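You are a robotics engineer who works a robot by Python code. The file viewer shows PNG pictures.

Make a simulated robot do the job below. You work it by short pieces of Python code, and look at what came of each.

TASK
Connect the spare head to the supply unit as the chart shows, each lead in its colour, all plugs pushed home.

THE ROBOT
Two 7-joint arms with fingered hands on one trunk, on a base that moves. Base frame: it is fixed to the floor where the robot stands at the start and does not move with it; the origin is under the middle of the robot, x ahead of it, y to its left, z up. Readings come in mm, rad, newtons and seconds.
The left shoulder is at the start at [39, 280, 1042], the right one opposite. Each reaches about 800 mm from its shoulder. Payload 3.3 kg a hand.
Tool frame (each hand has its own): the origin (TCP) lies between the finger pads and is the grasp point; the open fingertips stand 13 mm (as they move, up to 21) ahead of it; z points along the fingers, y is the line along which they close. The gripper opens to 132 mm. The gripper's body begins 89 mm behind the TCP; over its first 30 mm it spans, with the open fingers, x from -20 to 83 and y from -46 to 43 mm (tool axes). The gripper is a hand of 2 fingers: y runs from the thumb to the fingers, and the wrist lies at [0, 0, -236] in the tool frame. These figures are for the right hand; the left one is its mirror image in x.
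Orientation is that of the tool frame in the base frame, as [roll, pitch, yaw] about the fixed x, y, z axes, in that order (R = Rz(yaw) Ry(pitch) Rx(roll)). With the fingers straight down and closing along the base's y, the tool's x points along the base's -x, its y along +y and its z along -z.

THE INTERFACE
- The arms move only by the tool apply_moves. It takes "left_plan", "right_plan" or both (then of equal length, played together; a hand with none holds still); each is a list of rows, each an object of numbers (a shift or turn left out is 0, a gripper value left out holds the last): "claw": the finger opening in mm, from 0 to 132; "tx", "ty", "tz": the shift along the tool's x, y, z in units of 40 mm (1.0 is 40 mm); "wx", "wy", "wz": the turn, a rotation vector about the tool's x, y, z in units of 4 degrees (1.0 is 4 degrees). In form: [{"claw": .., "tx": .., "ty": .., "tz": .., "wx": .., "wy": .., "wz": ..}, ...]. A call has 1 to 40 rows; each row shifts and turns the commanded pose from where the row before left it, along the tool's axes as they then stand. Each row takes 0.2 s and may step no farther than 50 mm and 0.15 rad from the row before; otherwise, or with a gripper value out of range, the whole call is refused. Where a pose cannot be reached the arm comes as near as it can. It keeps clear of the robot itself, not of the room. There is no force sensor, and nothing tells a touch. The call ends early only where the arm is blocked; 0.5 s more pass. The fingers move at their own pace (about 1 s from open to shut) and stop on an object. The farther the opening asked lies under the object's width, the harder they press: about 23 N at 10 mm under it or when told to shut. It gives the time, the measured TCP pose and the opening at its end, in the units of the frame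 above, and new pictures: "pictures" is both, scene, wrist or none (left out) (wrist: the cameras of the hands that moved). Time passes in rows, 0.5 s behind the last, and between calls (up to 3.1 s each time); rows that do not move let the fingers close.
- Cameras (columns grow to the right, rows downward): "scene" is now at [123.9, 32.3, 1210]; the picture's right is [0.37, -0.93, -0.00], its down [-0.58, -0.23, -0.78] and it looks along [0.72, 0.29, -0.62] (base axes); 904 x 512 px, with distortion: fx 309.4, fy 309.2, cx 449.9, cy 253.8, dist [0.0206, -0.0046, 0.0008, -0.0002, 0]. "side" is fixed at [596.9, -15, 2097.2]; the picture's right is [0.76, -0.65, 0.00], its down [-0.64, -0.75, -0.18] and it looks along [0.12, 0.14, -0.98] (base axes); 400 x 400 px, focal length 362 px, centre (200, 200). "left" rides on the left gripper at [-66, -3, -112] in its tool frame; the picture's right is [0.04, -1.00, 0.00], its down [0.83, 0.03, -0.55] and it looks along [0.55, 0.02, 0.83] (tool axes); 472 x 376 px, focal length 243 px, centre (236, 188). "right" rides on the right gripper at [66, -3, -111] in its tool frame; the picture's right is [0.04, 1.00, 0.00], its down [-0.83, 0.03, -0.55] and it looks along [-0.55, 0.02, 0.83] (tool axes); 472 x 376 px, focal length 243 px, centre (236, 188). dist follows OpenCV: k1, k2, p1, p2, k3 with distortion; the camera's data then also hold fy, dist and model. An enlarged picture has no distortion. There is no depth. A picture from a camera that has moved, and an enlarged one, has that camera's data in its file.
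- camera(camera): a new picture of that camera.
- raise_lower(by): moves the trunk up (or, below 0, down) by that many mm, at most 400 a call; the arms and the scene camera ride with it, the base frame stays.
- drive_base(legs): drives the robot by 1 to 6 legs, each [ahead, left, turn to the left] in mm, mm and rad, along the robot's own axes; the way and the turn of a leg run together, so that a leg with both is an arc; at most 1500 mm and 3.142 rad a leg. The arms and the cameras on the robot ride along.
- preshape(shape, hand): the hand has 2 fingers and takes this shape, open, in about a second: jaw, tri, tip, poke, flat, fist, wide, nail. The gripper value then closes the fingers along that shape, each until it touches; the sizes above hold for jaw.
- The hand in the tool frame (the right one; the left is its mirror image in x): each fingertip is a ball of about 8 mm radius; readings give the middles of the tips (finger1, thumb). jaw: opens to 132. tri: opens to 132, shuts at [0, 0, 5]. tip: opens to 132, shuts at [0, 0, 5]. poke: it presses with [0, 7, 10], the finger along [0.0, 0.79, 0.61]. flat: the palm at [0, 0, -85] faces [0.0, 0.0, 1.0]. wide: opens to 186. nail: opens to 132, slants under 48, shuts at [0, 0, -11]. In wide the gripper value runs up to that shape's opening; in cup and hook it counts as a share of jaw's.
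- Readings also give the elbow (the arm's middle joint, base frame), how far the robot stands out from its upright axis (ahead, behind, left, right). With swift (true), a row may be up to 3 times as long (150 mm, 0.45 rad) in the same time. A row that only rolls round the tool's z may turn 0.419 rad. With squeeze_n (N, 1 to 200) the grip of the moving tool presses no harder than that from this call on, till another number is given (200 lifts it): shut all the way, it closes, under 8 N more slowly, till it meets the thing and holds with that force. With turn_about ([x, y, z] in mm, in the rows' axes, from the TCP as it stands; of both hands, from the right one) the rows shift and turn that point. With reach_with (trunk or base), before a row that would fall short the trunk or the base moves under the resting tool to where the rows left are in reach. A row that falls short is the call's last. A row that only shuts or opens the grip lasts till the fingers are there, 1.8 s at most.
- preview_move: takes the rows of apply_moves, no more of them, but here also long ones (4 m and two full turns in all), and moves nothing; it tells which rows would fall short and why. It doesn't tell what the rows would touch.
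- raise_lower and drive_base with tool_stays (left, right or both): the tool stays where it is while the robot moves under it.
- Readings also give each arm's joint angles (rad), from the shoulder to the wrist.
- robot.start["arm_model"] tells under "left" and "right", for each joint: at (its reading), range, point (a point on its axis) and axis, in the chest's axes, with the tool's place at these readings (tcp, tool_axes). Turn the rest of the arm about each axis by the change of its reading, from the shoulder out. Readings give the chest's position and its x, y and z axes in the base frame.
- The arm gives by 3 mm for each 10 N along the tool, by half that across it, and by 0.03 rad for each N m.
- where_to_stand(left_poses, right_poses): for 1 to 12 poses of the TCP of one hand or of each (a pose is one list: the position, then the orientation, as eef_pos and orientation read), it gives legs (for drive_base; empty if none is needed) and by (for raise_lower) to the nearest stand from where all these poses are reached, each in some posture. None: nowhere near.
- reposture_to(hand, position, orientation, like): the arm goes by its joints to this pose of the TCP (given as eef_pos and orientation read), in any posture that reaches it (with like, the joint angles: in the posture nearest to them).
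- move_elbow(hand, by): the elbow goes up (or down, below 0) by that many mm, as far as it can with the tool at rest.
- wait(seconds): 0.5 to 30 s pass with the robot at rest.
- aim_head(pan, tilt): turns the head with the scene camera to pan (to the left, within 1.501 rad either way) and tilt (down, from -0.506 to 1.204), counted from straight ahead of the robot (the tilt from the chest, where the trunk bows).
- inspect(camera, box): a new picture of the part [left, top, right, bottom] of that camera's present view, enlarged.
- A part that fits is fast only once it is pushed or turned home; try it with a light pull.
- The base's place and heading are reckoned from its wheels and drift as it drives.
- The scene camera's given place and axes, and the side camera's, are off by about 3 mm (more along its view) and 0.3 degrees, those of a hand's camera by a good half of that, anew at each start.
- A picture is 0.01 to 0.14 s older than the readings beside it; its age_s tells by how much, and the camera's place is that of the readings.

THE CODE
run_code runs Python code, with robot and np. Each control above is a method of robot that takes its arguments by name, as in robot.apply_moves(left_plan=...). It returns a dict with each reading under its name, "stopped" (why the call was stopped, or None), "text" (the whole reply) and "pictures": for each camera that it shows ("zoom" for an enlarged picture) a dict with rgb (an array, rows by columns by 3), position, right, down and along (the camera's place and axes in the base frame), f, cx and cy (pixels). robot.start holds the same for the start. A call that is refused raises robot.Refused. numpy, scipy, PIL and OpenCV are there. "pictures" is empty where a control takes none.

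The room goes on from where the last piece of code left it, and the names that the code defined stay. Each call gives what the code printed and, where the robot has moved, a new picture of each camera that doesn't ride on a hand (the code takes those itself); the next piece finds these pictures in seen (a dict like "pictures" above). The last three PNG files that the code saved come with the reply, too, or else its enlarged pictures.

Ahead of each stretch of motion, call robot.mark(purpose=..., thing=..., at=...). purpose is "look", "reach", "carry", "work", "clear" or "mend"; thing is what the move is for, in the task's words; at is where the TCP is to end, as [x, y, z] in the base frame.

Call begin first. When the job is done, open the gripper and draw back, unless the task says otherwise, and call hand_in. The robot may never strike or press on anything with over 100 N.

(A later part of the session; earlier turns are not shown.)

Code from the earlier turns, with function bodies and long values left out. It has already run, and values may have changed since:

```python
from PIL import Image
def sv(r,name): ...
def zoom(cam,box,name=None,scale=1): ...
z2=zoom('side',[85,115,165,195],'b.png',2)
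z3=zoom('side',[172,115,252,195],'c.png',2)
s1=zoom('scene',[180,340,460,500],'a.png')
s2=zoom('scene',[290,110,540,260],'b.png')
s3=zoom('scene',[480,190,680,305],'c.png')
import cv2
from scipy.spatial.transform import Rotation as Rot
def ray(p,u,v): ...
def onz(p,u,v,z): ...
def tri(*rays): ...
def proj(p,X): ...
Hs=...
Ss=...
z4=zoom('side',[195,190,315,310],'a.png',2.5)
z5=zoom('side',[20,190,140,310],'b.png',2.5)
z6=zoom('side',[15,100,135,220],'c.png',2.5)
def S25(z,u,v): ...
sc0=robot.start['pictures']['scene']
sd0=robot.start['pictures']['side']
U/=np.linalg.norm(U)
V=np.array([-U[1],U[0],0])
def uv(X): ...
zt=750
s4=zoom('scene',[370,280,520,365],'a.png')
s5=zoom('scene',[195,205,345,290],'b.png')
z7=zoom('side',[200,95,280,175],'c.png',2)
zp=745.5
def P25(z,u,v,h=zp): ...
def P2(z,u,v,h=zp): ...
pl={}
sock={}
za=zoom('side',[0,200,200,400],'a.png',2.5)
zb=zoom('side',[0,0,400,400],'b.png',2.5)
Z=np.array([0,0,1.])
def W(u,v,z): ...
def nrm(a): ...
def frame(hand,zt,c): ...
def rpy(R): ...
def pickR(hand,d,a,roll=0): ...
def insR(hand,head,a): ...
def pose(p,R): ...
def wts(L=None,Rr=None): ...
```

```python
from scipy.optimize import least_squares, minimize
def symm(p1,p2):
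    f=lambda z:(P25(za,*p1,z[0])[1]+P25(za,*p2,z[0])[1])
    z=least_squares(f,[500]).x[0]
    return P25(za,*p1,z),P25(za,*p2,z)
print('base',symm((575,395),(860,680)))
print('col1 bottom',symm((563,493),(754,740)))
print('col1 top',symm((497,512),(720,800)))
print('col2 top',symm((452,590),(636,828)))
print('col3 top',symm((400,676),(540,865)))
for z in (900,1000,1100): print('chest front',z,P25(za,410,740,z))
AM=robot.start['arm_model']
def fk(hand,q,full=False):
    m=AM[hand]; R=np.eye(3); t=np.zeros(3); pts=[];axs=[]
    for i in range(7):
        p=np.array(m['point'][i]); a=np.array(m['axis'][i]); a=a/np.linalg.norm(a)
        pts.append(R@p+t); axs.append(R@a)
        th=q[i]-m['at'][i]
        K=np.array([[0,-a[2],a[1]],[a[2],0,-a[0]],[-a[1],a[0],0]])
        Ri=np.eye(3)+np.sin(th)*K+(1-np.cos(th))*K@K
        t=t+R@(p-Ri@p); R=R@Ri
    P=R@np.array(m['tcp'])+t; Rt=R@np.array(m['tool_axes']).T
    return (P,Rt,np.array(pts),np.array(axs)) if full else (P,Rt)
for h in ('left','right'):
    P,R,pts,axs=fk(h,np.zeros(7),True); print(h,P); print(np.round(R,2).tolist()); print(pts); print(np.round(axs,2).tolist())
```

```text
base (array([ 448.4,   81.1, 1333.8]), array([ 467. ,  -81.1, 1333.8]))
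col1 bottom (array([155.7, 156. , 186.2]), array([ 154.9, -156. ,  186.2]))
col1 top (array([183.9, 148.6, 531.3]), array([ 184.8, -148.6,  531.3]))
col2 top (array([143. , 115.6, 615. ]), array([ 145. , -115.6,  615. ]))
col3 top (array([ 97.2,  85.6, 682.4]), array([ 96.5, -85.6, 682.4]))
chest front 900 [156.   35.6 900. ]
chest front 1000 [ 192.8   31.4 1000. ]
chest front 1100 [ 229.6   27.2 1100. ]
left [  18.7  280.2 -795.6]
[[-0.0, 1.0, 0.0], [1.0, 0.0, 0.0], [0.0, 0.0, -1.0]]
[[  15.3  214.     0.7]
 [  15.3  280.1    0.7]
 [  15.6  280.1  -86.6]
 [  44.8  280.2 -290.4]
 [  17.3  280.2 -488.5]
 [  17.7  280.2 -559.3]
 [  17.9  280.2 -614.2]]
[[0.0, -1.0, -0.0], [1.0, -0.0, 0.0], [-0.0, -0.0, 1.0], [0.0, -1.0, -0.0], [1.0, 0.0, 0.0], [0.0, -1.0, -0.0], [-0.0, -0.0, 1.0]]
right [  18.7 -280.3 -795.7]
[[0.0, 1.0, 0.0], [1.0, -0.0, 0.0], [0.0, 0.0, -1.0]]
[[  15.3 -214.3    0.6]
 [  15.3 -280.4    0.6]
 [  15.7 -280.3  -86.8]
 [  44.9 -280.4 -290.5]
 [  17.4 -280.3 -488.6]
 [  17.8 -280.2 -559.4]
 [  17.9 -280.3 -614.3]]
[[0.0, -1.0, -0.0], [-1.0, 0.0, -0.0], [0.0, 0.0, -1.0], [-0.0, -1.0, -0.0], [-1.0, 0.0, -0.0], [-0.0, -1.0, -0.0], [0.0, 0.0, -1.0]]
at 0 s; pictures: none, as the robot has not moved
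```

```python
print('cab floor corner',uv(onz(sc0,637,379,0)),uv(onz(sc0,800,511,0)), uv(P25(zb,764,675,0)),uv(P25(zb,810,1000,0)))
print('leg FR',uv(onz(sc0,594,375,0)))
for h in (800,1000,1200,1400): print('cab top',h,uv(P25(zb,972,680,h)))
# chart corners assuming plane v=900
def onv(o,d,v): return o+d*(v-o@V)/(d@V)
for n,p in {'BL':(528,240),'BR':(820,207),'TL':(535,98),'TR':(919,57)}.items(): print('chart',n,uv(onv(*S25(zb,*p),898)))
print('chart BR sc',uv(onv(*ray(sc0,541.5,107),898)))
print('left blue',uv(P25(zb,0,415,400)),uv(P25(zb,57,411,400)),uv(P25(zb,30,490,0)),uv(onz(sc0,15,447,0)),uv(onz(sc0,168,372,0)),uv(onz(sc0,168,490,0)))
RG={h:np.array(AM[h]['range']) for h in AM}
def chestpose(u,v,head,dz,pitch=0.0955):
    yaw=np.radians(head)+np.arctan2(U[1],U[0])
    Rz=Rot.from_euler('z',yaw).as_matrix()
    return W(u,v,0)+Rz@np.array([21.9,0,1043.2+dz]),Rz@Rot.from_euler('y',pitch).as_matrix()
def ik(hand,ch,P,R,q0,w=0.002):
    c,Rc=ch; Pc=Rc.T@(P-c); Rl=Rc.T@R; q0=np.array(q0,float)
    lo,hi=RG[hand][:,0]+.02,RG[hand][:,1]-.02
    def f(q):
        p,r=fk(hand,q); return np.r_[(p-Pc)/200,Rot.from_matrix(r@Rl.T).as_rotvec(),w*(q-q0)]
    def J(q):
        p,r,pts,ax=fk(hand,q,True); return np.vstack([np.cross(ax,p-pts).T/200,ax.T,w*np.eye(7)])
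    s=least_squares(f,np.clip(q0,lo+1e-6,hi-1e-6),J,bounds=(lo,hi),max_nfev=60)
    e=f(s.x); return s.x,np.linalg.norm(e[:3])*200,np.degrees(np.linalg.norm(e[3:6]))
rng=np.random.default_rng(0)
def iks(hand,ch,P,R,n=12):
    out=[]
    for i in range(n):
        q0=rng.uniform([0,0.1,-2,0.5,-1,-1.5,-2.5],[2.3,1.5,1,2.2,1,1.5,2.5])
        q,e,a=ik(hand,ch,P,R,q0,0.0005)
        if e<1 and a<.5:
            p,r,pts,ax=fk(hand,q,True); out.append((np.min(np.minimum(q-RG[hand][:,0],RG[hand][:,1]-q)),q,uv(ch[0]+ch[1]@pts[3])))
    out.sort(key=lambda x:-x[0]); return out
ch=chestpose(430,110,90,120)
np.set_printoptions(precision=2)
for nm,h,P,R in [('bF_L','left',W(2,370,747),pickR('left',-U,45)),('p2_L','left',W(168,344,747),pickR('left',-U,45)),('p1_L','left',W(270,384,747),pickR('left',-U,45)),('wF_L','left',W(-42,531,747),pickR('left',-U,45)),
  ('bF_R','right',W(625,475,747),pickR('right',U,45)),('p1_R','right',W(900,386,747),pickR('right',U,45)),
  ('A','left',W(219,755,1015),insR('left',70,45)),('E','left',W(379,755,1015),insR('left',70,45)),('Eb','left',W(379,800,1100),insR('left',70,45)),('1','right',W(509,755,892),insR('right',110,45)),('5','right',W(669,755,892),insR('right',110,45))]:
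    o=iks(h,ch,P,R); print(nm,len(o)); 
    for x in o[:2]: print('   ',round(x[0],2),x[1],x[2].round())
```

```text
cab floor corner [1109.1  221.9    0. ] [1108.5 -289.5    0. ] [1099.2  235.     0. ] [1080.3 -449.3    0. ]
leg FR [978.5 332.    0. ]
cab top 800 [1162.  225.  800.]
cab top 1000 [1060.9  239.2 1000. ]
cab top 1200 [ 959.8  253.4 1200. ]
cab top 1400 [ 858.6  267.5 1400. ]
chart BL [613.3 898.  922. ]
chart BR [1025.9  898.   924.3]
chart TL [ 611.2  898.  1241.5]
chart TR [1020.7  898.  1241.4]
chart BR sc [1038.1  898.   925. ]
left blue [-401.8  914.4  400. ] [-291.7  909.5  400. ] [-548.5  862.6    0. ] [-909.6 1319.9    0. ] [-480.4 1363.3    0. ] [-473.2  864.4    0. ]
bF_L 0
p2_L 1
    0.02 [ 1.55 -0.34 -2.44  1.8  -1.45  0.14  0.55] [ 265.  411. 1112.]
p1_L 0
wF_L 9
    0.12 [ 0.57  0.54 -0.66  1.44 -0.09 -1.89 -2.7 ] [ 15. 286. 943.]
    0.06 [ 0.57  0.39 -0.29  1.32 -0.97 -1.95 -2.12] [ 47. 298. 934.]
bF_R 0
p1_R 0
A 10
    0.63 [ 1.98  0.56 -1.84  1.4  -0.83 -0.11  0.52] [  17.  398. 1236.]
    0.39 [ 1.73  0.57 -1.36  1.33 -1.08 -0.29  0.3 ] [  16.  406. 1185.]
E 11
    0.47 [ 2.04  0.07 -2.    1.18 -0.79 -0.07  0.86] [ 154.  423. 1260.]
    0.45 [ 1.85  0.12 -1.59  1.1  -1.02 -0.3   0.58] [ 143.  435. 1216.]
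Eb 9
    0.21 [ 2.07 -0.19 -2.04  0.46 -0.9   0.35  0.58] [ 230.  410. 1262.]
    0.2 [ 1.57 -0.21 -0.16  0.65 -0.69 -1.27 -0.89] [ 214.  433. 1164.]
1 8
    0.63 [ 1.55  0.23 -1.58  1.17 -0.77 -0.47  0.38] [ 750.  435. 1130.]
    0.62 [ 1.37  0.23 -1.23  1.15 -0.85 -0.64  0.11] [ 750.  428. 1088.]
5 11
    0.81 [ 1.63  0.65 -1.75  1.36 -0.62 -0.25  0.28] [ 863.  396. 1150.]
    0.77 [ 1.55  0.65 -1.59  1.35 -0.69 -0.29  0.2 ] [ 865.  394. 1133.]
at 0 s; pictures: none, as the robot has not moved
```

```python
import time
def best(hand,ch,P,R,n=6):
    o=iks(hand,ch,P,R,n)
    if not o: return -1,None
    # maximise margin in the null space
    c,Rc=ch; Pc=Rc.T@(P-c); Rl=Rc.T@R; res=[]
    mid=RG[hand].mean(1); half=(RG[hand][:,1]-RG[hand][:,0])/2
    for x in o[:2]:
        def f(q):
            p,r=fk(hand,q); m=half-np.abs(q-mid)
            return np.r_[(p-Pc)/2,100*Rot.from_matrix(r@Rl.T).as_rotvec(),np.exp(-m*4)]
        s=least_squares(f,x[1],max_nfev=25); q=s.x
        res.append((np.min(half-np.abs(q-mid)),q))
    res.sort(key=lambda x:-x[0]); return res[0]
t=time.time()
for vb,dz in [(0,100),(0,250),(100,100),(100,250),(100,400)]:
  for a in (45,60,75):
    ch=chestpose(430,vb,90,dz); row=[]
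    for (u,v) in [(-60,415),(0,370),(168,344),(260,400),(-40,531)]:
        m,q=best('left',ch,W(u,v,747),pickR('left',-U,a),4); row.append(m)
    print(vb,dz,a,np.array(row),round(time.time()-t))
```

```text
0 100 45 [ 0.08 -1.    0.03 -1.    0.49] 2
0 100 60 [ 0.2   0.16 -1.   -1.    0.53] 3
0 100 75 [0.25 0.27 0.3  0.29 0.5 ] 5
0 250 45 [ 0.31  0.17  0.2  -1.   -1.  ] 7
0 250 60 [ 0.55  0.5   0.25  0.22 -1.  ] 9
0 250 75 [ 0.52  0.48  0.34  0.24 -1.  ] 12
100 100 45 [-1.   -1.   -1.   -1.    0.07] 12
100 100 60 [0.13 0.11 0.2  0.08 0.19] 14
100 100 75 [0.24 0.2  0.22 0.32 0.3 ] 16
100 250 45 [ 0.43  0.25 -1.    0.15  0.59] 19
100 250 60 [0.46 0.26 0.15 0.06 0.5 ] 21
100 250 75 [0.43 0.49 0.31 0.29 0.53] 25
100 400 45 [-1 -1 -1 -1 -1] 26
100 400 60 [-1.    0.52  0.43 -1.   -1.  ] 28
100 400 75 [ 0.17  0.75  0.68  0.2  -1.  ] 31
at 0 s; pictures: none, as the robot has not moved
```

```python
def cam(c,name=None,scale=1):
    r=robot.camera(camera=c); p=r['pictures']; z=p[list(p)[0]]
    if name:
        im=Image.fromarray(np.array(z['rgb']).astype(np.uint8))
        if scale!=1: im=im.resize((int(im.width*scale),int(im.height*scale)),Image.LANCZOS)
        im.save(name)
    return z
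l0=cam('left','a.png',2)
t1=zoom('scene',[600,290,720,390],'b.png')
t2=zoom('scene',[180,405,330,490],'c.png')
```

```text
at 0 s; pictures: a.png, b.png, c.png
```

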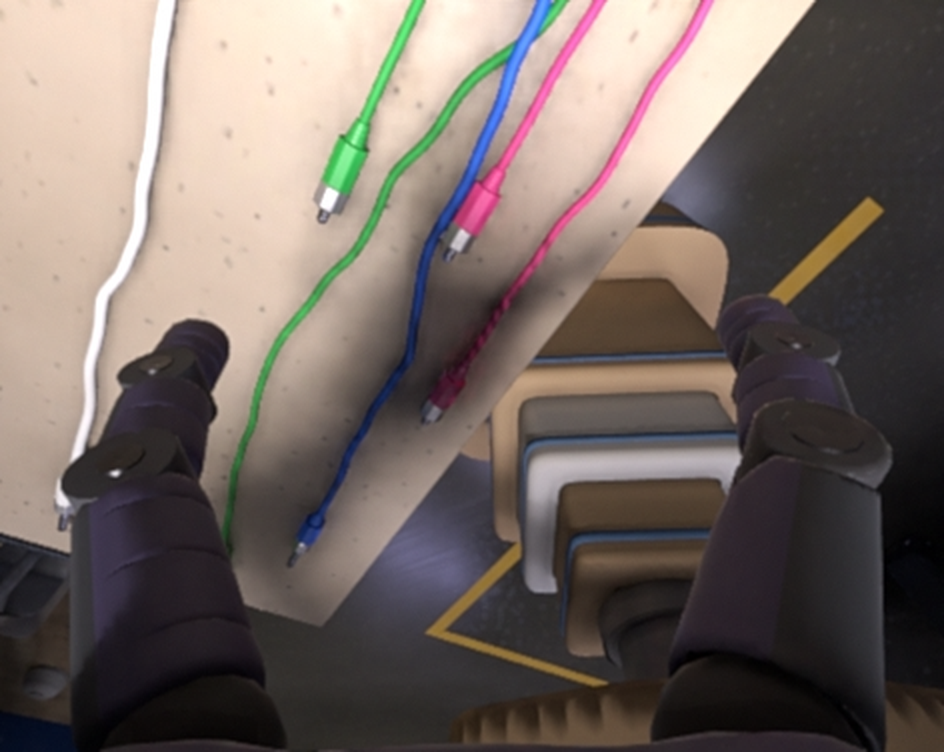

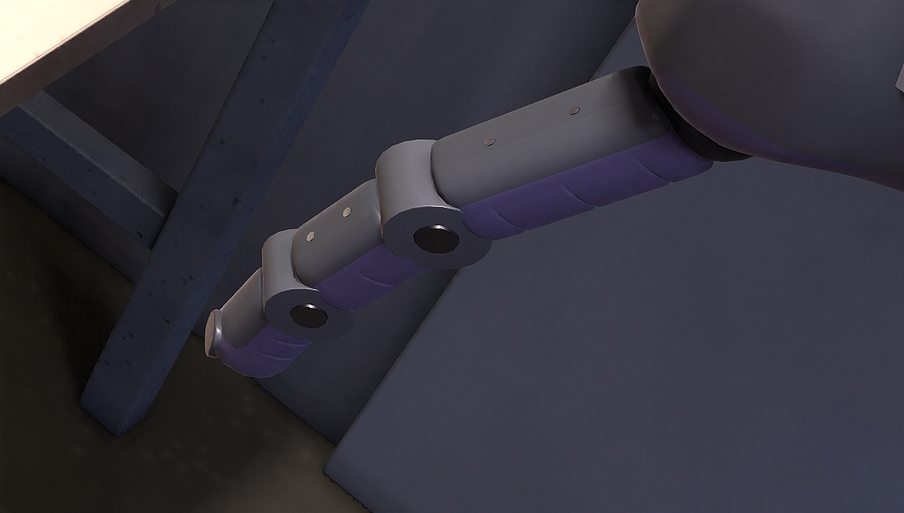

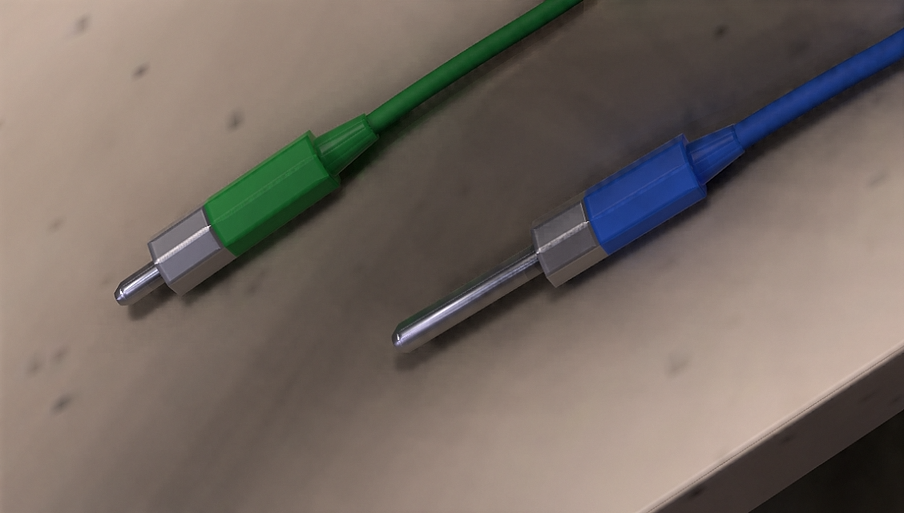

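```python
l1=zoom('left',[140,50,270,150],'a.png',2)
print({k:(v if k!='rgb' else v.shape) for k,v in l1.items()})
print(robot.camera(camera='left')['text'])
```

```text
{'position': array([502.8, 173.6, 986.9]), 'right': array([-0.04, -1.  ,  0.  ]), 'down': array([-0.83,  0.03,  0.55]), 'along': array([-0.55,  0.02, -0.83]), 'f': 881.3, 'cx': 348.6, 'cy': 507.5, 'age_s': 0.117, 'rgb': (376, 472, 3)}
taken
at 0 s; pictures: a.png
```

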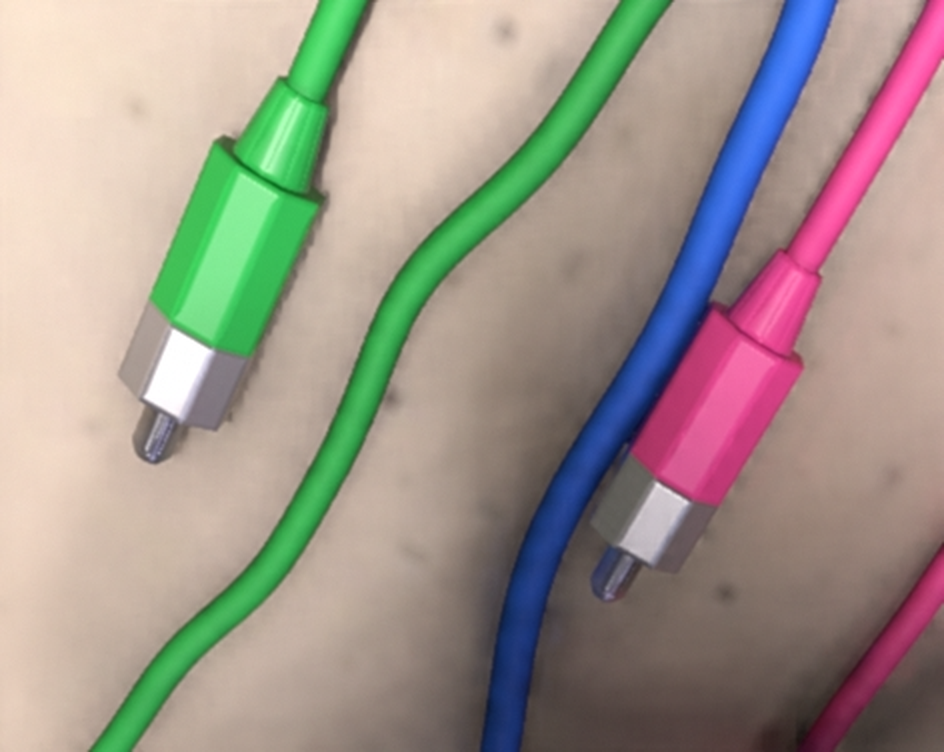

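```python
def R2(z,u,v,s=2): return ray(z,(u+.5)/s-.5,(v+.5)/s-.5)
print('g tip',tri(R2(l1,149,457),ray(s4,211,273)))
print('p tip',tri(R2(l1,604,595),ray(s4,357,390)))
# top corners of the colour/metal boundary
print('g a',tri(R2(l1,171,327),ray(s4,261,225)),tri(R2(l1,218,350),ray(s4,270,236)))
print('p a',tri(R2(l1,656,480),ray(s4,409,338)),tri(R2(l1,699,505),ray(s4,419,350)))
for n,pts in {'green':[(147,462),(159,410),(194,338),(263,187),(304,88)]}.items():
    q=[onz(l1,(a+.5)/2-.5,(b+.5)/2-.5,z) for (a,b),z in zip(pts,[745,751.5,751.5,751.5,745])]
    print([uv(x) for x in q])
```

```text
g tip (array([436.09, 250.37, 742.7 ]), [np.float64(0.9434683864827461), np.float64(0.9434683864828063)])
p tip (array([413.99, 189.7 , 742.81]), [np.float64(0.5762267987486671), np.float64(0.5762267987486913)])
g a (array([454.22, 241.84, 749.22]), [np.float64(1.0735125104861791), np.float64(1.0735125104861525)]) (array([451.13, 236.69, 749.45]), [np.float64(0.6877328892355813), np.float64(0.6877328892356263)])
p a (array([432.12, 181.01, 749.23]), [np.float64(0.7456042778348365), np.float64(0.745604277834902)]) (array([428.7 , 175.78, 750.29]), [np.float64(0.2924955808016874), np.float64(0.2924955808017191)])
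[array([224.89, 449.88, 745.  ]), array([234.72, 450.3 , 751.5 ]), array([245.5 , 449.84, 751.5 ]), array([266.39, 449.4 , 751.5 ]), array([277.64, 450.31, 745.  ])]
at 0 s; pictures: none, as the robot has not moved
```

```python
G={'bF':((2,370,180),(625,475,9.4)),'g2':((-68,419,189.7),(557,416,9)),'wF':((-42,531,178.4),(591,532,0)),
   'g1':((256,447,179.4),(884,446,-1.7)),'p1':((270,384,178.6),(900,386,0)),'p2':((168,344,180),(800,349,0))}
def dirv(a): return U*np.cos(np.radians(a))+V*np.sin(np.radians(a))
def scan(ub,vb,dz,a,names):
    ch=chestpose(ub,vb,90,dz); s=''
    for n in names:
        for h,(u,v,an) in zip(('left','right'),G[n]):
            m,q=best(h,ch,W(u,v,748),pickR(h,dirv(an),a),6); s+='%s%s %.2f '%(n,h[0],m)
    for n,h,P,R in [('A','left',W(219,755,1012),insR('left',70,a)),('Eb','left',W(379,790,1060),insR('left',70,a)),('1b','right',W(509,780,930),insR('right',110,a)),('1','right',W(509,755,890),insR('right',110,a)),('5','right',W(669,755,890),insR('right',110,a))]:
        m,q=best(h,ch,P,R,4); s+='%s %.2f '%(n,m)
    print(ub,vb,dz,a,s)
for vb,dz in [(60,170),(100,170),(100,220),(120,250)]:
    scan(340,vb,dz,50,['bF','g2','wF'])
    scan(500,vb,dz,50,['g1','p1','p2'])
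```

```text
340 60 170 50 bFl 0.09 bFr 0.09 g2l 0.11 g2r -1.00 wFl 0.39 wFr 0.29 A 0.56 Eb -1.00 1b 0.68 1 0.67 5 0.78 
500 60 170 50 g1l -1.00 g1r 0.08 p1l 0.03 p1r 0.10 p2l 0.08 p2r -1.00 A 0.70 Eb 0.51 1b -1.00 1 0.19 5 0.75 
340 100 170 50 bFl 0.08 bFr 0.07 g2l 0.10 g2r -1.00 wFl 0.16 wFr 0.17 A 0.73 Eb 0.12 1b 0.84 1 0.89 5 1.03 
500 100 170 50 g1l 0.04 g1r 0.10 p1l -1.00 p1r -1.00 p2l -1.00 p2r 0.08 A 0.80 Eb 0.64 1b 0.36 1 0.42 5 0.89 
340 100 220 50 bFl 0.05 bFr 0.18 g2l 0.15 g2r 0.04 wFl 0.45 wFr 0.03 A 0.71 Eb 0.13 1b 0.75 1 0.84 5 1.00 
500 100 220 50 g1l 0.08 g1r 0.18 p1l 0.02 p1r 0.16 p2l 0.07 p2r 0.06 A 0.83 Eb 0.62 1b 0.29 1 0.35 5 0.82 
340 120 250 50 bFl 0.13 bFr 0.25 g2l 0.23 g2r 0.12 wFl 0.53 wFr 0.30 A 0.84 Eb 0.22 1b 0.79 1 0.86 5 1.04 
500 120 250 50 g1l 0.16 g1r 0.26 p1l 0.06 p1r 0.24 p2l 0.10 p2r 0.07 A 0.92 Eb 0.76 1b 0.34 1 0.37 5 0.85
at 0 s; pictures: none, as the robot has not moved
```

```python
def track(hand,ch,poses,q0):
    c,Rc=ch; q=np.array(q0,float); out=[]
    mid=RG[hand].mean(1); half=(RG[hand][:,1]-RG[hand][:,0])/2
    for P,R in poses:
        Pc=Rc.T@(P-c); Rl=Rc.T@R; qp=q.copy()
        def f(q):
            p,r=fk(hand,q); m=half-np.abs(q-mid)
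            return np.r_[(p-Pc)/5,40*Rot.from_matrix(r@Rl.T).as_rotvec(),np.exp(-m*5),1.5*(q-qp)]
        q=least_squares(f,q,max_nfev=20).x; e=f(q)
        out.append((q.copy(),np.min(half-np.abs(q-mid)),np.linalg.norm(e[:3])*5))
    return out
from scipy.spatial.transform import Slerp
def lin(a,b,n):
    s=Slerp([0,1],Rot.from_matrix([a[1],b[1]]))
    return [(a[0]+(b[0]-a[0])*t,s(t).as_matrix()) for t in np.linspace(0,1,n+1)[1:]]
for ub,vb,dz,a,n in [(340,110,260,55,'bF'),(340,110,260,55,'g2'),(500,110,260,55,'p1'),(500,110,260,55,'p2')]:
    ch=chestpose(ub,vb,90,dz)
    for h,(u,v,an) in zip(('left','right'),G[n]):
        ins=(W(300,755,1030),insR(h,70,a)) if h=='left' else (W(600,755,920),insR(h,110,a))
        m,q=best(h,ch,*ins,6)
        pk=(W(u,v,748),pickR(h,dirv(an),a)); up=(W(u,v+30,830),pk[1])
        o=track(h,ch,lin(ins,up,14)+lin(up,pk,4),q)
        print(n,h,'ins',q,'pick',o[-1][0],'minmargin %.2f err %.1f'%(min(x[1] for x in o),max(x[2] for x in o)),'elbow',uv(ch[0]+ch[1]@fk(h,o[-1][0],True)[2][3]).round())
```

```text
bF left ins [ 1.18  0.2  -1.17  1.27 -0.49 -0.8  -0.17] pick [ 1.19  0.09 -2.4   1.41 -1.31 -0.4   0.03] minmargin 0.13 err 0.2 elbow [  52.  398. 1152.]
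bF right ins [ 1.    0.65 -1.25  1.19 -0.25 -0.27 -0.34] pick [ 1.17 -0.1  -2.33  0.9  -1.27 -0.31 -0.46] minmargin 0.12 err 0.1 elbow [ 571.  392. 1150.]
g2 left ins [ 1.33  0.23 -1.42  1.26 -0.51 -0.72  0.09] pick [ 1.22  0.27 -2.31  1.17 -1.22 -0.31 -0.26] minmargin 0.16 err 0.1 elbow [   2.  397. 1162.]
g2 right ins [ 1.07  0.66 -1.4   1.19 -0.19 -0.26 -0.24] pick [ 1.12 -0.29 -2.39  0.96 -1.37 -0.26 -0.2 ] minmargin 0.09 err 0.2 elbow [ 520.  372. 1144.]
p1 left ins [ 1.33  0.67 -1.43  1.48 -0.47 -0.5   0.04] pick [ 1.14 -0.25 -2.41  1.08 -1.37 -0.19  0.  ] minmargin 0.10 err 0.2 elbow [ 311.  377. 1147.]
p1 right ins [ 1.    0.29 -1.26  1.11 -0.17 -0.55 -0.38] pick [ 1.2   0.3  -2.34  1.42 -1.25 -0.5  -0.17] minmargin 0.13 err 0.1 elbow [ 847.  393. 1158.]
p2 left ins [ 1.05  0.59 -0.94  1.46 -0.62 -0.61 -0.25] pick [ 1.17  0.07 -2.42  1.49 -1.33 -0.42  0.15] minmargin 0.11 err 0.1 elbow [ 218.  395. 1147.]
p2 right ins [ 1.11  0.3  -1.48  1.11 -0.16 -0.53 -0.18] pick [ 1.17 -0.04 -2.43  1.42 -1.34 -0.34  0.17] minmargin 0.12 err 0.1 elbow [ 751.  393. 1147.]
at 0 s; pictures: none, as the robot has not moved
```

```python
ST={}
def upd(r):
    global ST
    ST={k:v for k,v in r.items() if k not in('pictures',)}
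    if r.get('stopped'): print('STOPPED:',r['stopped'])
    return r
upd(robot.start)
def mark(p,t,at): robot.mark(purpose=p,thing=t,at=[float(x) for x in at])
def leg_to(u,v,head):
    x,y,th=ST['robot x, y, heading']; T=W(u,v,0); tht=np.radians(head)+np.arctan2(U[1],U[0])
    d=np.array([[np.cos(th),np.sin(th)],[-np.sin(th),np.cos(th)]])@(T[:2]-[x,y]); a=tht-th
    if abs(a)>1e-3:
        M=np.array([[np.sin(a),-(1-np.cos(a))],[1-np.cos(a),np.sin(a)]])/a; d=np.linalg.solve(M,d)
    return [float(d[0]),float(d[1]),float(a)]
mark('reach','blue hose',W(2,370,748))
r=upd(robot.raise_lower(by=260)); print(r['text'])
lg=leg_to(340,100,90); print(lg)
r=upd(robot.drive_base(legs=[lg])); print(r['text'])
print(uv(np.r_[ST['robot x, y, heading'][:2],0]))
r=upd(robot.aim_head(pan=0.0,tilt=0.95))
```

```text
time_s: 3.7
left_eef_pos: [437.7, 176.0, 1135.1]
left_orientation: [3.141, -0.003, 3.142]
left_grip_width: 132.0
left_shape: jaw
left_fingertips: [[-0.4, 73.7, 5.5], [-0.4, -75.1, 4.5]]
left_joint angles: [2.096, 0.22, -1.916, 1.37, -1.464, 0.536, -2.053]
left_elbow: [276.5, 318.5, 1435.3]
right_eef_pos: [385.1, -137.2, 1166.5]
right_orientation: [-3.139, -0.003, -3.141]
right_grip_width: 131.8
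right_shape: jaw
right_fingertips: [[-0.7, 74.3, 5.2], [0.2, -74.3, 4.7]]
right_joint angles: [2.192, 0.206, -1.81, 1.592, -1.461, 0.597, 1.344]
right_elbow: [263.3, -312.9, 1465.9]
trunk travel left (down, up): [-585.0, 176.0]
robot x, y, heading: [2.9, 0.3, -0.0]
stands out: [529.0, 280.0, 389.0, 374.0]
chest position: [6.4, -0.0, 1301.6]
chest axes: [[0.9999, 0.0, -0.0105], [0.0, 1.0, -0.0001], [0.0105, 0.0001, 0.9999]]
head pan, tilt: [0.382, 0.67]
[256.59355648776295, -261.5298477415177, 0.9861214979848854]
time_s: 7.0
left_eef_pos: [425.5, 356.0, 1135.8]
left_orientation: [-3.142, -0.004, -2.12]
left_grip_width: 132.0
left_shape: jaw
left_fingertips: [[-0.4, 73.7, 5.5], [-0.4, -75.1, 4.5]]
left_joint angles: [2.096, 0.22, -1.916, 1.367, -1.464, 0.538, -2.054]
left_elbow: [219.3, 296.2, 1440.2]
right_eef_pos: [665.4, 147.2, 1167.5]
right_orientation: [-3.14, -0.003, -2.121]
right_grip_width: 131.8
right_shape: jaw
right_fingertips: [[-0.7, 74.3, 5.2], [0.2, -74.3, 4.7]]
right_joint angles: [2.194, 0.204, -1.812, 1.588, -1.463, 0.599, 1.342]
right_elbow: [751.4, -51.9, 1466.1]
trunk travel left (down, up): [-584.0, 177.0]
robot x, y, heading: [346.1, -108.1, 1.016]
stands out: [530.0, 308.0, 389.0, 374.0]
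chest position: [349.5, -105.0, 1302.6]
chest axes: [[0.5235, 0.852, -0.0108], [-0.852, 0.5235, -0.0001], [0.0055, 0.0092, 0.9999]]
head pan, tilt: [0.382, 0.67]
[348.27 100.88   0.  ]
at 8 s; pictures: scene, side
```

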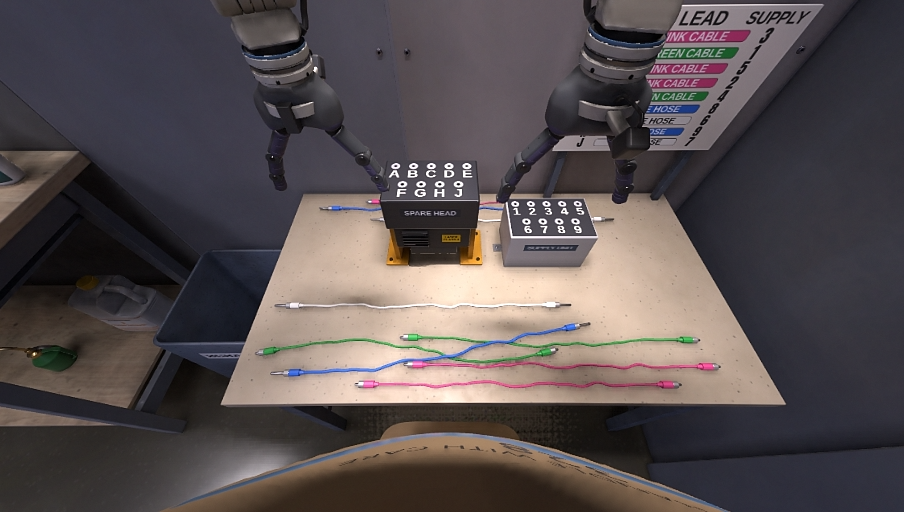

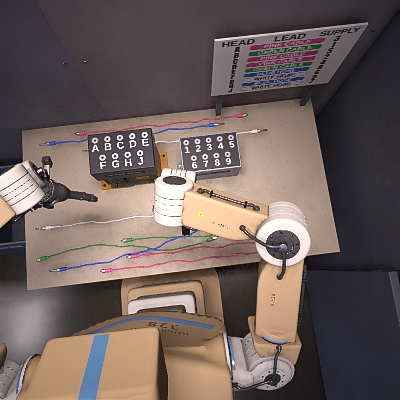

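```python
from PIL import ImageDraw
FULL={'scene':(904,512),'side':(400,400),'left':(472,376),'right':(472,376)}
def zoomat(c,X,half,base=None):
    """enlarged picture round world point X; half = half width in pixels of the plain picture"""
    if base is None: base=cam(c)
    x,y=proj(base,X); w,h=FULL[c]; hh=half*h/w
    x=min(max(x,half),w-half); y=min(max(y,hh),h-hh)
    return zoom(c,[int(round(x-half)),int(round(y-hh)),int(round(x+half)),int(round(y+hh))])
def find_ring(z,X,show=None):
    """centre of the dark hole within the white ring near X (pixels)"""
    g=cv2.cvtColor(np.array(z['rgb']).astype(np.uint8),cv2.COLOR_RGB2GRAY).astype(np.float32)
    from scipy.ndimage import map_coordinates as mc
    th=np.linspace(0,2*np.pi,48,endpoint=False); e=np.c_[np.cos(th),np.sin(th),0*th]
    def pr(Q):
        q=Q-z['position']; d=q@z['along']; return np.array([z['cy']+z['f']*(q@z['down'])/d,z['cx']+z['f']*(q@z['right'])/d])
    def sm(Xc,r): return mc(g,pr(Xc+e*r),order=1,mode='nearest')
    def score(d):
        Xc=X+np.r_[d,0]
        return -(sm(Xc,9.4).mean()+sm(Xc,8.6).mean()+sm(Xc,4.2).mean()-sm(Xc,10.6).mean()-sm(Xc,11.4).mean()-sm(Xc,2.4).mean())
    return score
def locate(z,X,rad=8):
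    sc=find_ring(z,X); gs=np.arange(-rad,rad+.1,1.0)
    b=min(((sc(np.array([a,c])),a,c) for a in gs for c in gs))
    s=minimize(sc,[b[1],b[2]],method='Nelder-Mead',options=dict(xatol=.02,fatol=.01,initial_simplex=np.array([b[1:],[b[1]+.6,b[2]],[b[1],b[2]+.6]])))
    return X+np.r_[s.x,0],-s.fun
def draw(z,pts,name=None,scale=1,lines=(),r=3):
    im=Image.fromarray(np.array(z['rgb']).astype(np.uint8))
    if scale!=1: im=im.resize((int(im.width*scale),int(im.height*scale)),Image.LANCZOS)
    d=ImageDraw.Draw(im)
    for X in pts:
        x,y=(proj(z,X)+.5)*scale-.5; d.line([x-r,y,x+r,y],fill=(255,0,0)); d.line([x,y-r,x,y+r],fill=(255,0,0))
    for L in lines:
        d.line([tuple((proj(z,X)+.5)*scale-.5) for X in L],fill=(255,255,0))
    if name: im.save(name)
    return im
b0=cam('scene')
zh=zoomat('scene',sock['H']+V*20,76,b0); zs=zoomat('scene',sock['8']+V*20,76,b0)
sk={}
for k in sock:
    sk[k],s=locate(zh if k in Hs else zs,sock[k],16); print(k,uv(sk[k]),uv(sk[k]-sock[k]),round(s))
draw(zh,[sk[k] for k in Hs],'a.png'); draw(zs,[sk[k] for k in Ss],'b.png')
zl=zoomat('scene',W(-10,385,743),76,b0); zr=zoomat('scene',W(610,450,743),76,b0)
def stack(ims,name,horiz=False):
    if horiz:
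        o=Image.new('RGB',(sum(i.width for i in ims),max(i.height for i in ims))); x=0
        for i in ims: o.paste(i,(x,0)); x+=i.width
    else:
        o=Image.new('RGB',(max(i.width for i in ims),sum(i.height for i in ims))); y=0
        for i in ims: o.paste(i,(0,y)); y+=i.height
    o.save(name)
stack([draw(zl,[]),draw(zr,[])],'c.png')
```

```text
A [202.85 752.29 992.  ] [-16.14  -2.01   0.  ] 547
B [243.11 753.77 992.  ] [-15.81  -0.53   0.  ] 558
C [283.21 755.25 992.  ] [-15.56   0.76   0.  ] 566
D [323.22 756.76 992.  ] [-15.46   2.08   0.  ] 569
E [363.37 758.29 992.  ] [-15.26   3.58   0.  ] 576
F [225.23 693.27 992.  ] [-13.86  -1.27   0.  ] 550
G [265.37 694.73 992.  ] [-13.63   0.27   0.  ] 555
H [305.43 696.25 992.  ] [-13.54   1.7    0.  ] 553
J [345.54 697.77 992.  ] [-13.3   3.1   0. ] 554
1 [493.82 764.22 870.  ] [-14.82   8.03   0.  ] 576
2 [534.11 765.73 870.  ] [-14.6    9.42   0.  ] 568
3 [574.38 767.19 870.  ] [-14.28  10.74   0.  ] 546
4 [614.33 768.71 870.  ] [-14.34  12.11   0.  ] 532
5 [649.38 758.65 870.  ] [-19.52   1.93   0.  ] 117
6 [516.38 704.96 870.  ] [-12.5    8.83   0.  ] 563
7 [556.64 706.49 870.  ] [-12.17  10.3    0.  ] 546
8 [596.74 707.97 870.  ] [-12.08  11.53   0.  ] 537
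9 [637.   709.49 870.  ] [-11.86  13.     0.  ] 535
at 8 s; pictures: a.png, b.png, c.png
```

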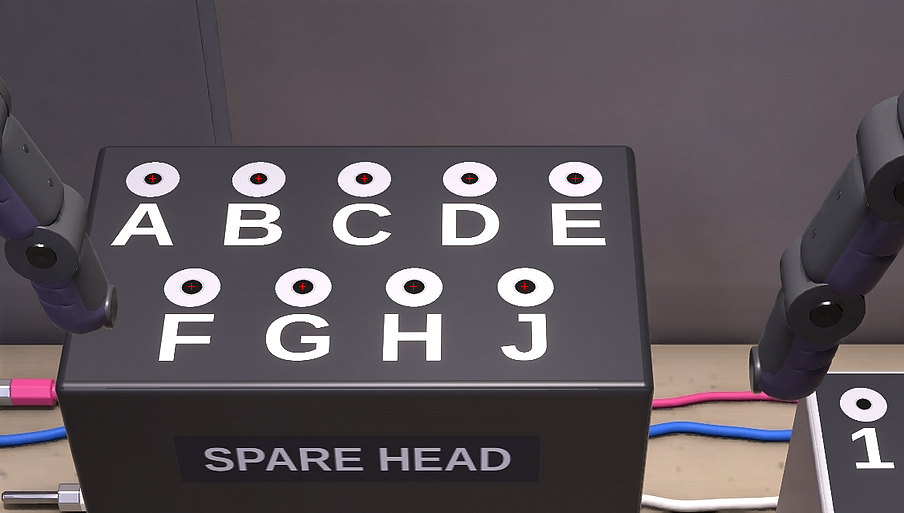

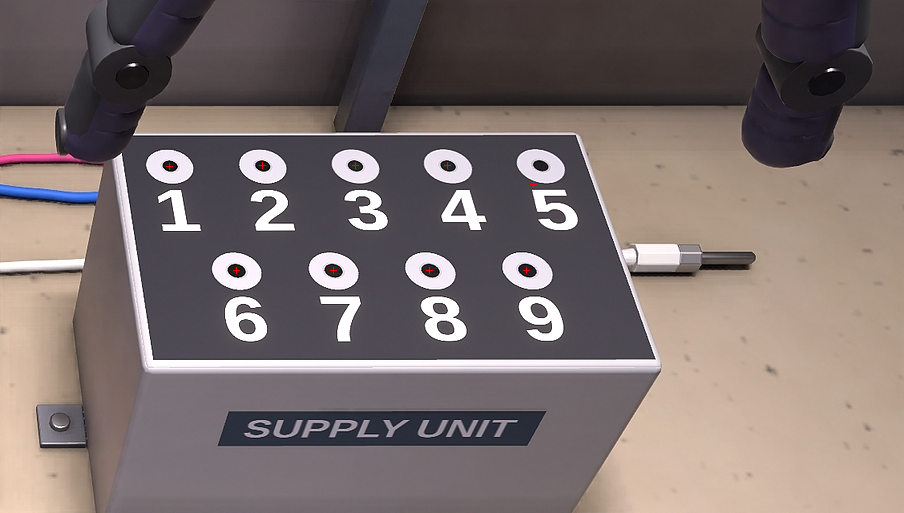

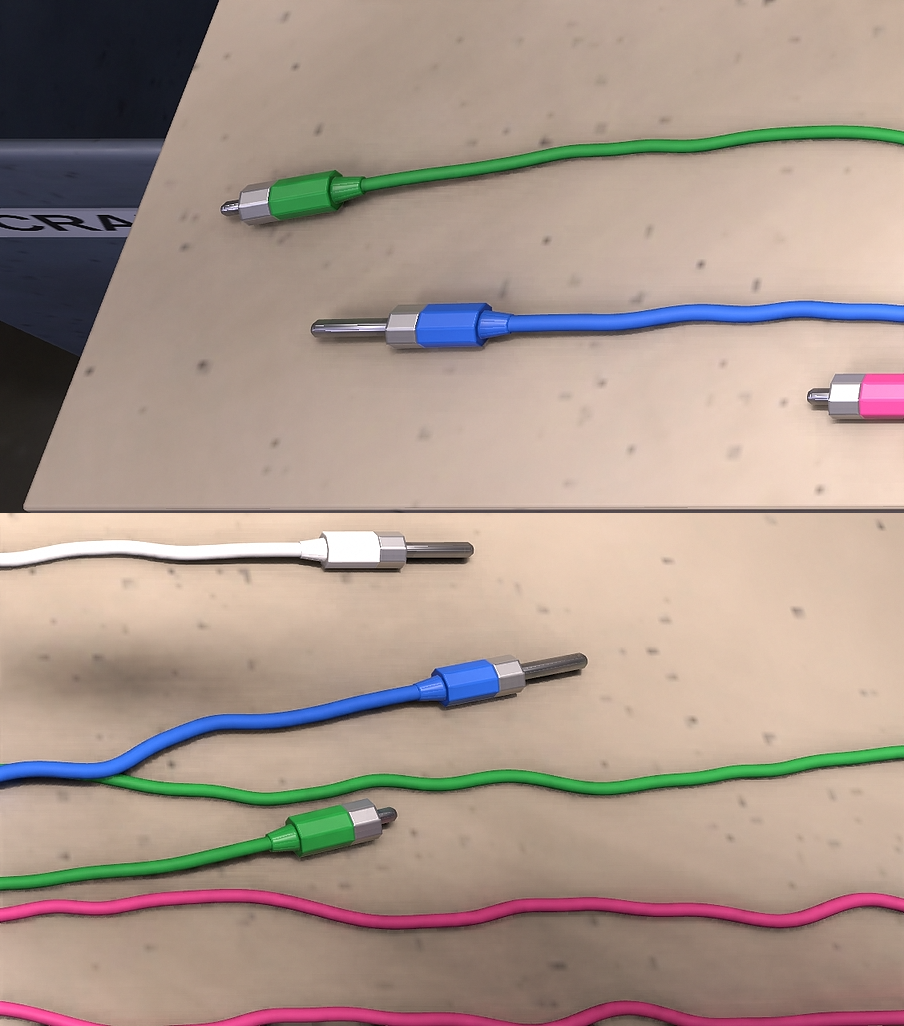

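```python
from scipy.interpolate import PchipInterpolator, CubicSpline
from scipy.spatial.transform import RotationSpline
O=np.zeros(3); ZH=992.; ZS=870.; ZP=743.
CAN={k:(219+40*i,755) for i,k in enumerate('ABCDE')}; CAN.update({k:(239+40*i,695) for i,k in enumerate('FGHJ')})
CAN.update({k:(509.6+40*i,755.6) for i,k in enumerate('12345')}); CAN.update({k:(529.6+40*i,695.6) for i,k in enumerate('6789')})
def W(u,v,z): return O+U*u+V*v+Z*z
def uv(X): X=np.array(X,float)-O; return np.array([X@U,X@V,X[2]])
def duv(X): return np.array([X@U,X@V,X[2]])
def SK(k): return W(*CAN[k],ZH if k in Hs else ZS)
def register(meas):
    global U,V,O
    A=np.array([CAN[k] for k in meas],float); B=np.array([meas[k][:2] for k in meas])
    a=A-A.mean(0); b=B-B.mean(0); th=np.arctan2((a[:,0]*b[:,1]-a[:,1]*b[:,0]).sum(),(a*b).sum())
    U=np.array([np.cos(th),np.sin(th),0]); V=np.array([-U[1],U[0],0])
    O=np.r_[B.mean(0)-(U[:2]*A.mean(0)[0]+V[:2]*A.mean(0)[1]),0]
    print('frame',O,np.degrees(th),'res',{k:np.round(duv(meas[k]-SK(k))[:2],1).tolist() for k in meas})
register({k:v for k,v in sk.items() if k!='5'})
print('robot',uv(np.r_[ST['robot x, y, heading'][:2],0]))
def cur(h): return np.array(ST[h+'_eef_pos'],float),Rot.from_euler('xyz',ST[h+'_orientation']).as_matrix()
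def curve(wps):
    n=len(wps); s=np.arange(n); Ps=np.array([w[0] for w in wps])
    Pl=np.array([duv(p) for p in Ps]); fp=PchipInterpolator(s,Pl) if n>2 else None
    sl=Slerp(s,Rot.from_matrix([w[1] for w in wps]))
    B=np.column_stack([U,V,Z])
    def f(t):
        t=np.clip(t,0,n-1)
        p=fp(t) if fp is not None else Pl[0]+np.outer(t,Pl[1]-Pl[0])
        return p@B.T,sl(t)
    return f
def plan(wp,claw=None,vmax=38,wmax=0.12,ease=True,nmin=1):
    """wp: {hand:[(P,R),...]} after the present pose; claw {hand:opening}"""
    n=len(next(iter(wp.values()))); fs={h:curve([cur(h)]+list(w)) for h,w in wp.items()}
    t=np.linspace(0,n,200*n+1); cost=np.zeros(len(t)-1)
    for h,f in fs.items():
        P,R=f(t); cost=np.maximum(cost,np.maximum(np.linalg.norm(np.diff(P,axis=0),axis=1)/vmax,(R[:-1].inv()*R[1:]).magnitude()/wmax))
    C=np.r_[0,np.cumsum(cost+1e-9)]
    for N in range(max(nmin,int(np.ceil(C[-1]))),200):
        k=np.arange(N); sp=np.minimum(1,np.minimum((k+1)/2.5,(N-k)/3.2)) if ease else np.ones(N)
        if sp.sum()>=C[-1] or (N>=3 and sp.max()/sp.sum()*C[-1]<=0.7): break
    tt=np.interp(np.r_[0,np.cumsum(sp)]/sp.sum()*C[-1],C,t); out={}
    for h,f in fs.items():
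        P,R=f(tt); M=R.as_matrix(); rows=[]
        for i in range(N):
            d=M[i].T@(P[i+1]-P[i])/40; w=np.degrees((R[i].inv()*R[i+1]).as_rotvec())/4
            row=dict(tx=float(d[0]),ty=float(d[1]),tz=float(d[2]),wx=float(w[0]),wy=float(w[1]),wz=float(w[2]))
            if claw and h in claw:
                c=claw[h]
                if isinstance(c,tuple):
                    if tt[i+1]>=c[1]: row['claw']=float(c[0])
                else: row['claw']=float(c)
            rows.append(row)
        out[h+'_plan']=rows
    return out
def prev(pl):
    n=len(next(iter(pl.values())))
    r=robot.preview_move(**{k:v[:40] for k,v in pl.items()}); print('rows',n,'|',r['text'])
def run(pl,target=None,**kw):
    n=len(next(iter(pl.values()))); assert n<=40,n
    r=upd(robot.apply_moves(**pl,**kw))
    for k in pl:
        h=k[:-5]; P,R=cur(h); s='%s at %s grip %.1f q %s'%(h,uv(P),ST[h+'_grip_width'],np.array(ST[h+'_joint angles']))
        if target and h in target: s+=' err %s rot %s'%(duv(P-target[h][0]),duv(np.degrees(Rot.from_matrix(R@target[h][1].T).as_rotvec())))
        print(s)
    return r
def go(wp,claw=None,vmax=38,wmax=0.12,ease=True,nmin=1,**kw):
    return run(plan(wp,claw,vmax,wmax,ease,nmin),{h:w[-1] for h,w in wp.items()},**kw)
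A_=55
def plug_from(z,tip,rel,L,h=None,s=1):
    """tip pixel and pixel of the relief's end -> (front face centre, direction)"""
    h=ZP if h is None else h
    t=onz(z,(tip[0]+.5)/s-.5,(tip[1]+.5)/s-.5,h); b=onz(z,(rel[0]+.5)/s-.5,(rel[1]+.5)/s-.5,h); d=nrm(t-b)
    print('len %.1f ang %.1f tip'%(np.linalg.norm(t-b),np.degrees(np.arctan2(d@V,d@U))),uv(t))
    return (t+b)/2+d*((L+42)/2-L),d
GB=19
def grasp_pose(h,F,d,a=None,dz=2.0):
    R=pickR(h,d,A_ if a is None else a); return F-d*GB+Z*dz-R[:,2]*5,R
FL=plug_from(zl,(311,328),(509,323),30); FR=plug_from(zr,(587,659-513),(418,692-513),30)
gp={'left':grasp_pose('left',*FL),'right':grasp_pose('right',*FR)}
def pre(g,back=25,up=25): return (g[0]-g[1][:,2]*back+Z*up,g[1])
pl_=plan({h:[pre(gp[h])] for h in gp},{'left':30,'right':30}); prev(pl_)
```

```text
frame [  5.68 -16.45   0.  ] -31.289964838343806 res {'A': [-0.7, 0.0], 'B': [-0.4, -0.1], 'C': [-0.3, -0.1], 'D': [-0.2, -0.2], 'E': [-0.1, -0.2], 'F': [-0.6, 0.2], 'G': [-0.4, 0.1], 'H': [-0.4, 0.1], 'J': [-0.2, 0.0], '1': [-0.1, 0.1], '2': [0.2, 0.1], '3': [0.5, -0.0], '4': [0.5, -0.0], '6': [0.2, 0.0], '7': [0.5, 0.0], '8': [0.6, -0.1], '9': [0.9, -0.1]}
robot [338.39  98.3    0.  ]
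len 72.4 ang -178.7 tip [-51.2  369.95 743.  ]
len 72.5 ang 10.9 tip [677.72 482.19 743.  ]
rows 18 | every row is in reach
left fingertips at the last pose, as now bent (base frame): [[171.0, 228.0, 791.0], [245.0, 358.0, 791.0]]
right fingertips at the last pose, as now bent (base frame): [[749.0, -6.0, 791.0], [801.0, 133.0, 790.0]]
at 8 s; pictures: scene, side
```

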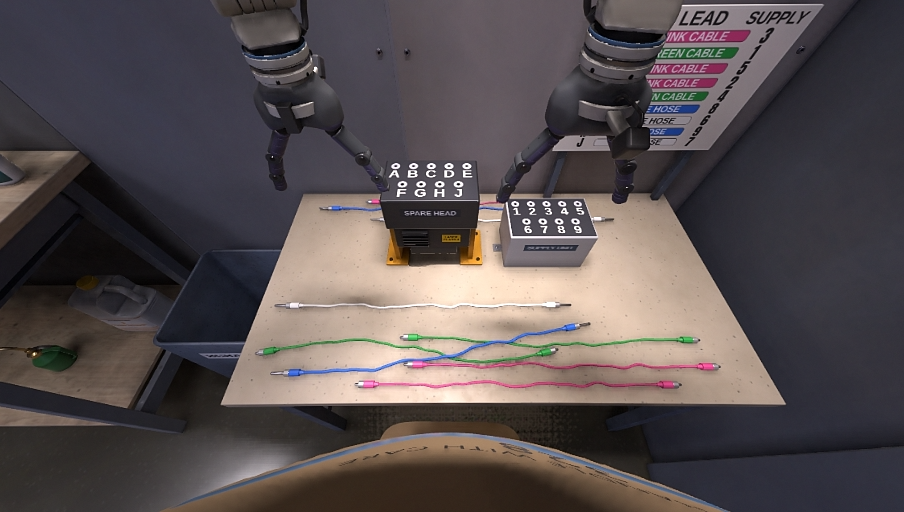

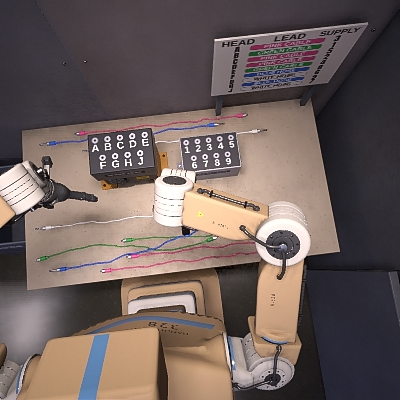

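```python
mark('reach','blue hose',gp['left'][0])
r=run(pl_,{h:pre(gp[h]) for h in gp})
print(ST['left_fingertips'],ST['right_fingertips'],ST['chest position'])
def plug_lines(F,d,L,up=None):
    up=Z if up is None else up
    if abs(d@up)>.9: up=V
    y=nrm(np.cross(up,d)); n=np.cross(d,y)
    return [F+d*L,F,F-d*10,F-d*32,F-d*42]
hb={h:cam(h) for h in ('left','right')}
hz={h:zoomat(h,F-d*8,70,hb[h]) for h,(F,d) in zip(('left','right'),(FL,FR))}
stack([draw(hb[h],[],scale=1.5) for h in hb],'a.png',True)
stack([draw(hz[h],plug_lines(*F,30),scale=2) for h,F in zip(hz,(FL,FR))],'b.png',True)
```

```text
left at [ 13.67 368.79 793.3 ] grip 30.1 q [ 1.28  0.06 -2.43  1.55 -1.33 -0.26  0.13] err [-1.5  -2.62 -1.27] rot [ 0.03 -0.16 -0.07]
right at [611.15 467.23 794.7 ] grip 28.1 q [ 1.28 -0.14 -2.44  1.1  -1.28 -0.16 -0.34] err [-1.3  -2.34  0.13] rot [-0.27  0.23 -0.09]
[[-0.2, 22.5, 5.1], [0.3, -23.7, 5.3]] [[-0.5, 21.6, 5.8], [0.5, -23.1, 5.5]] [349.5, -104.2, 1303.0]
at 12 s; pictures: scene, side, a.png, b.png
```

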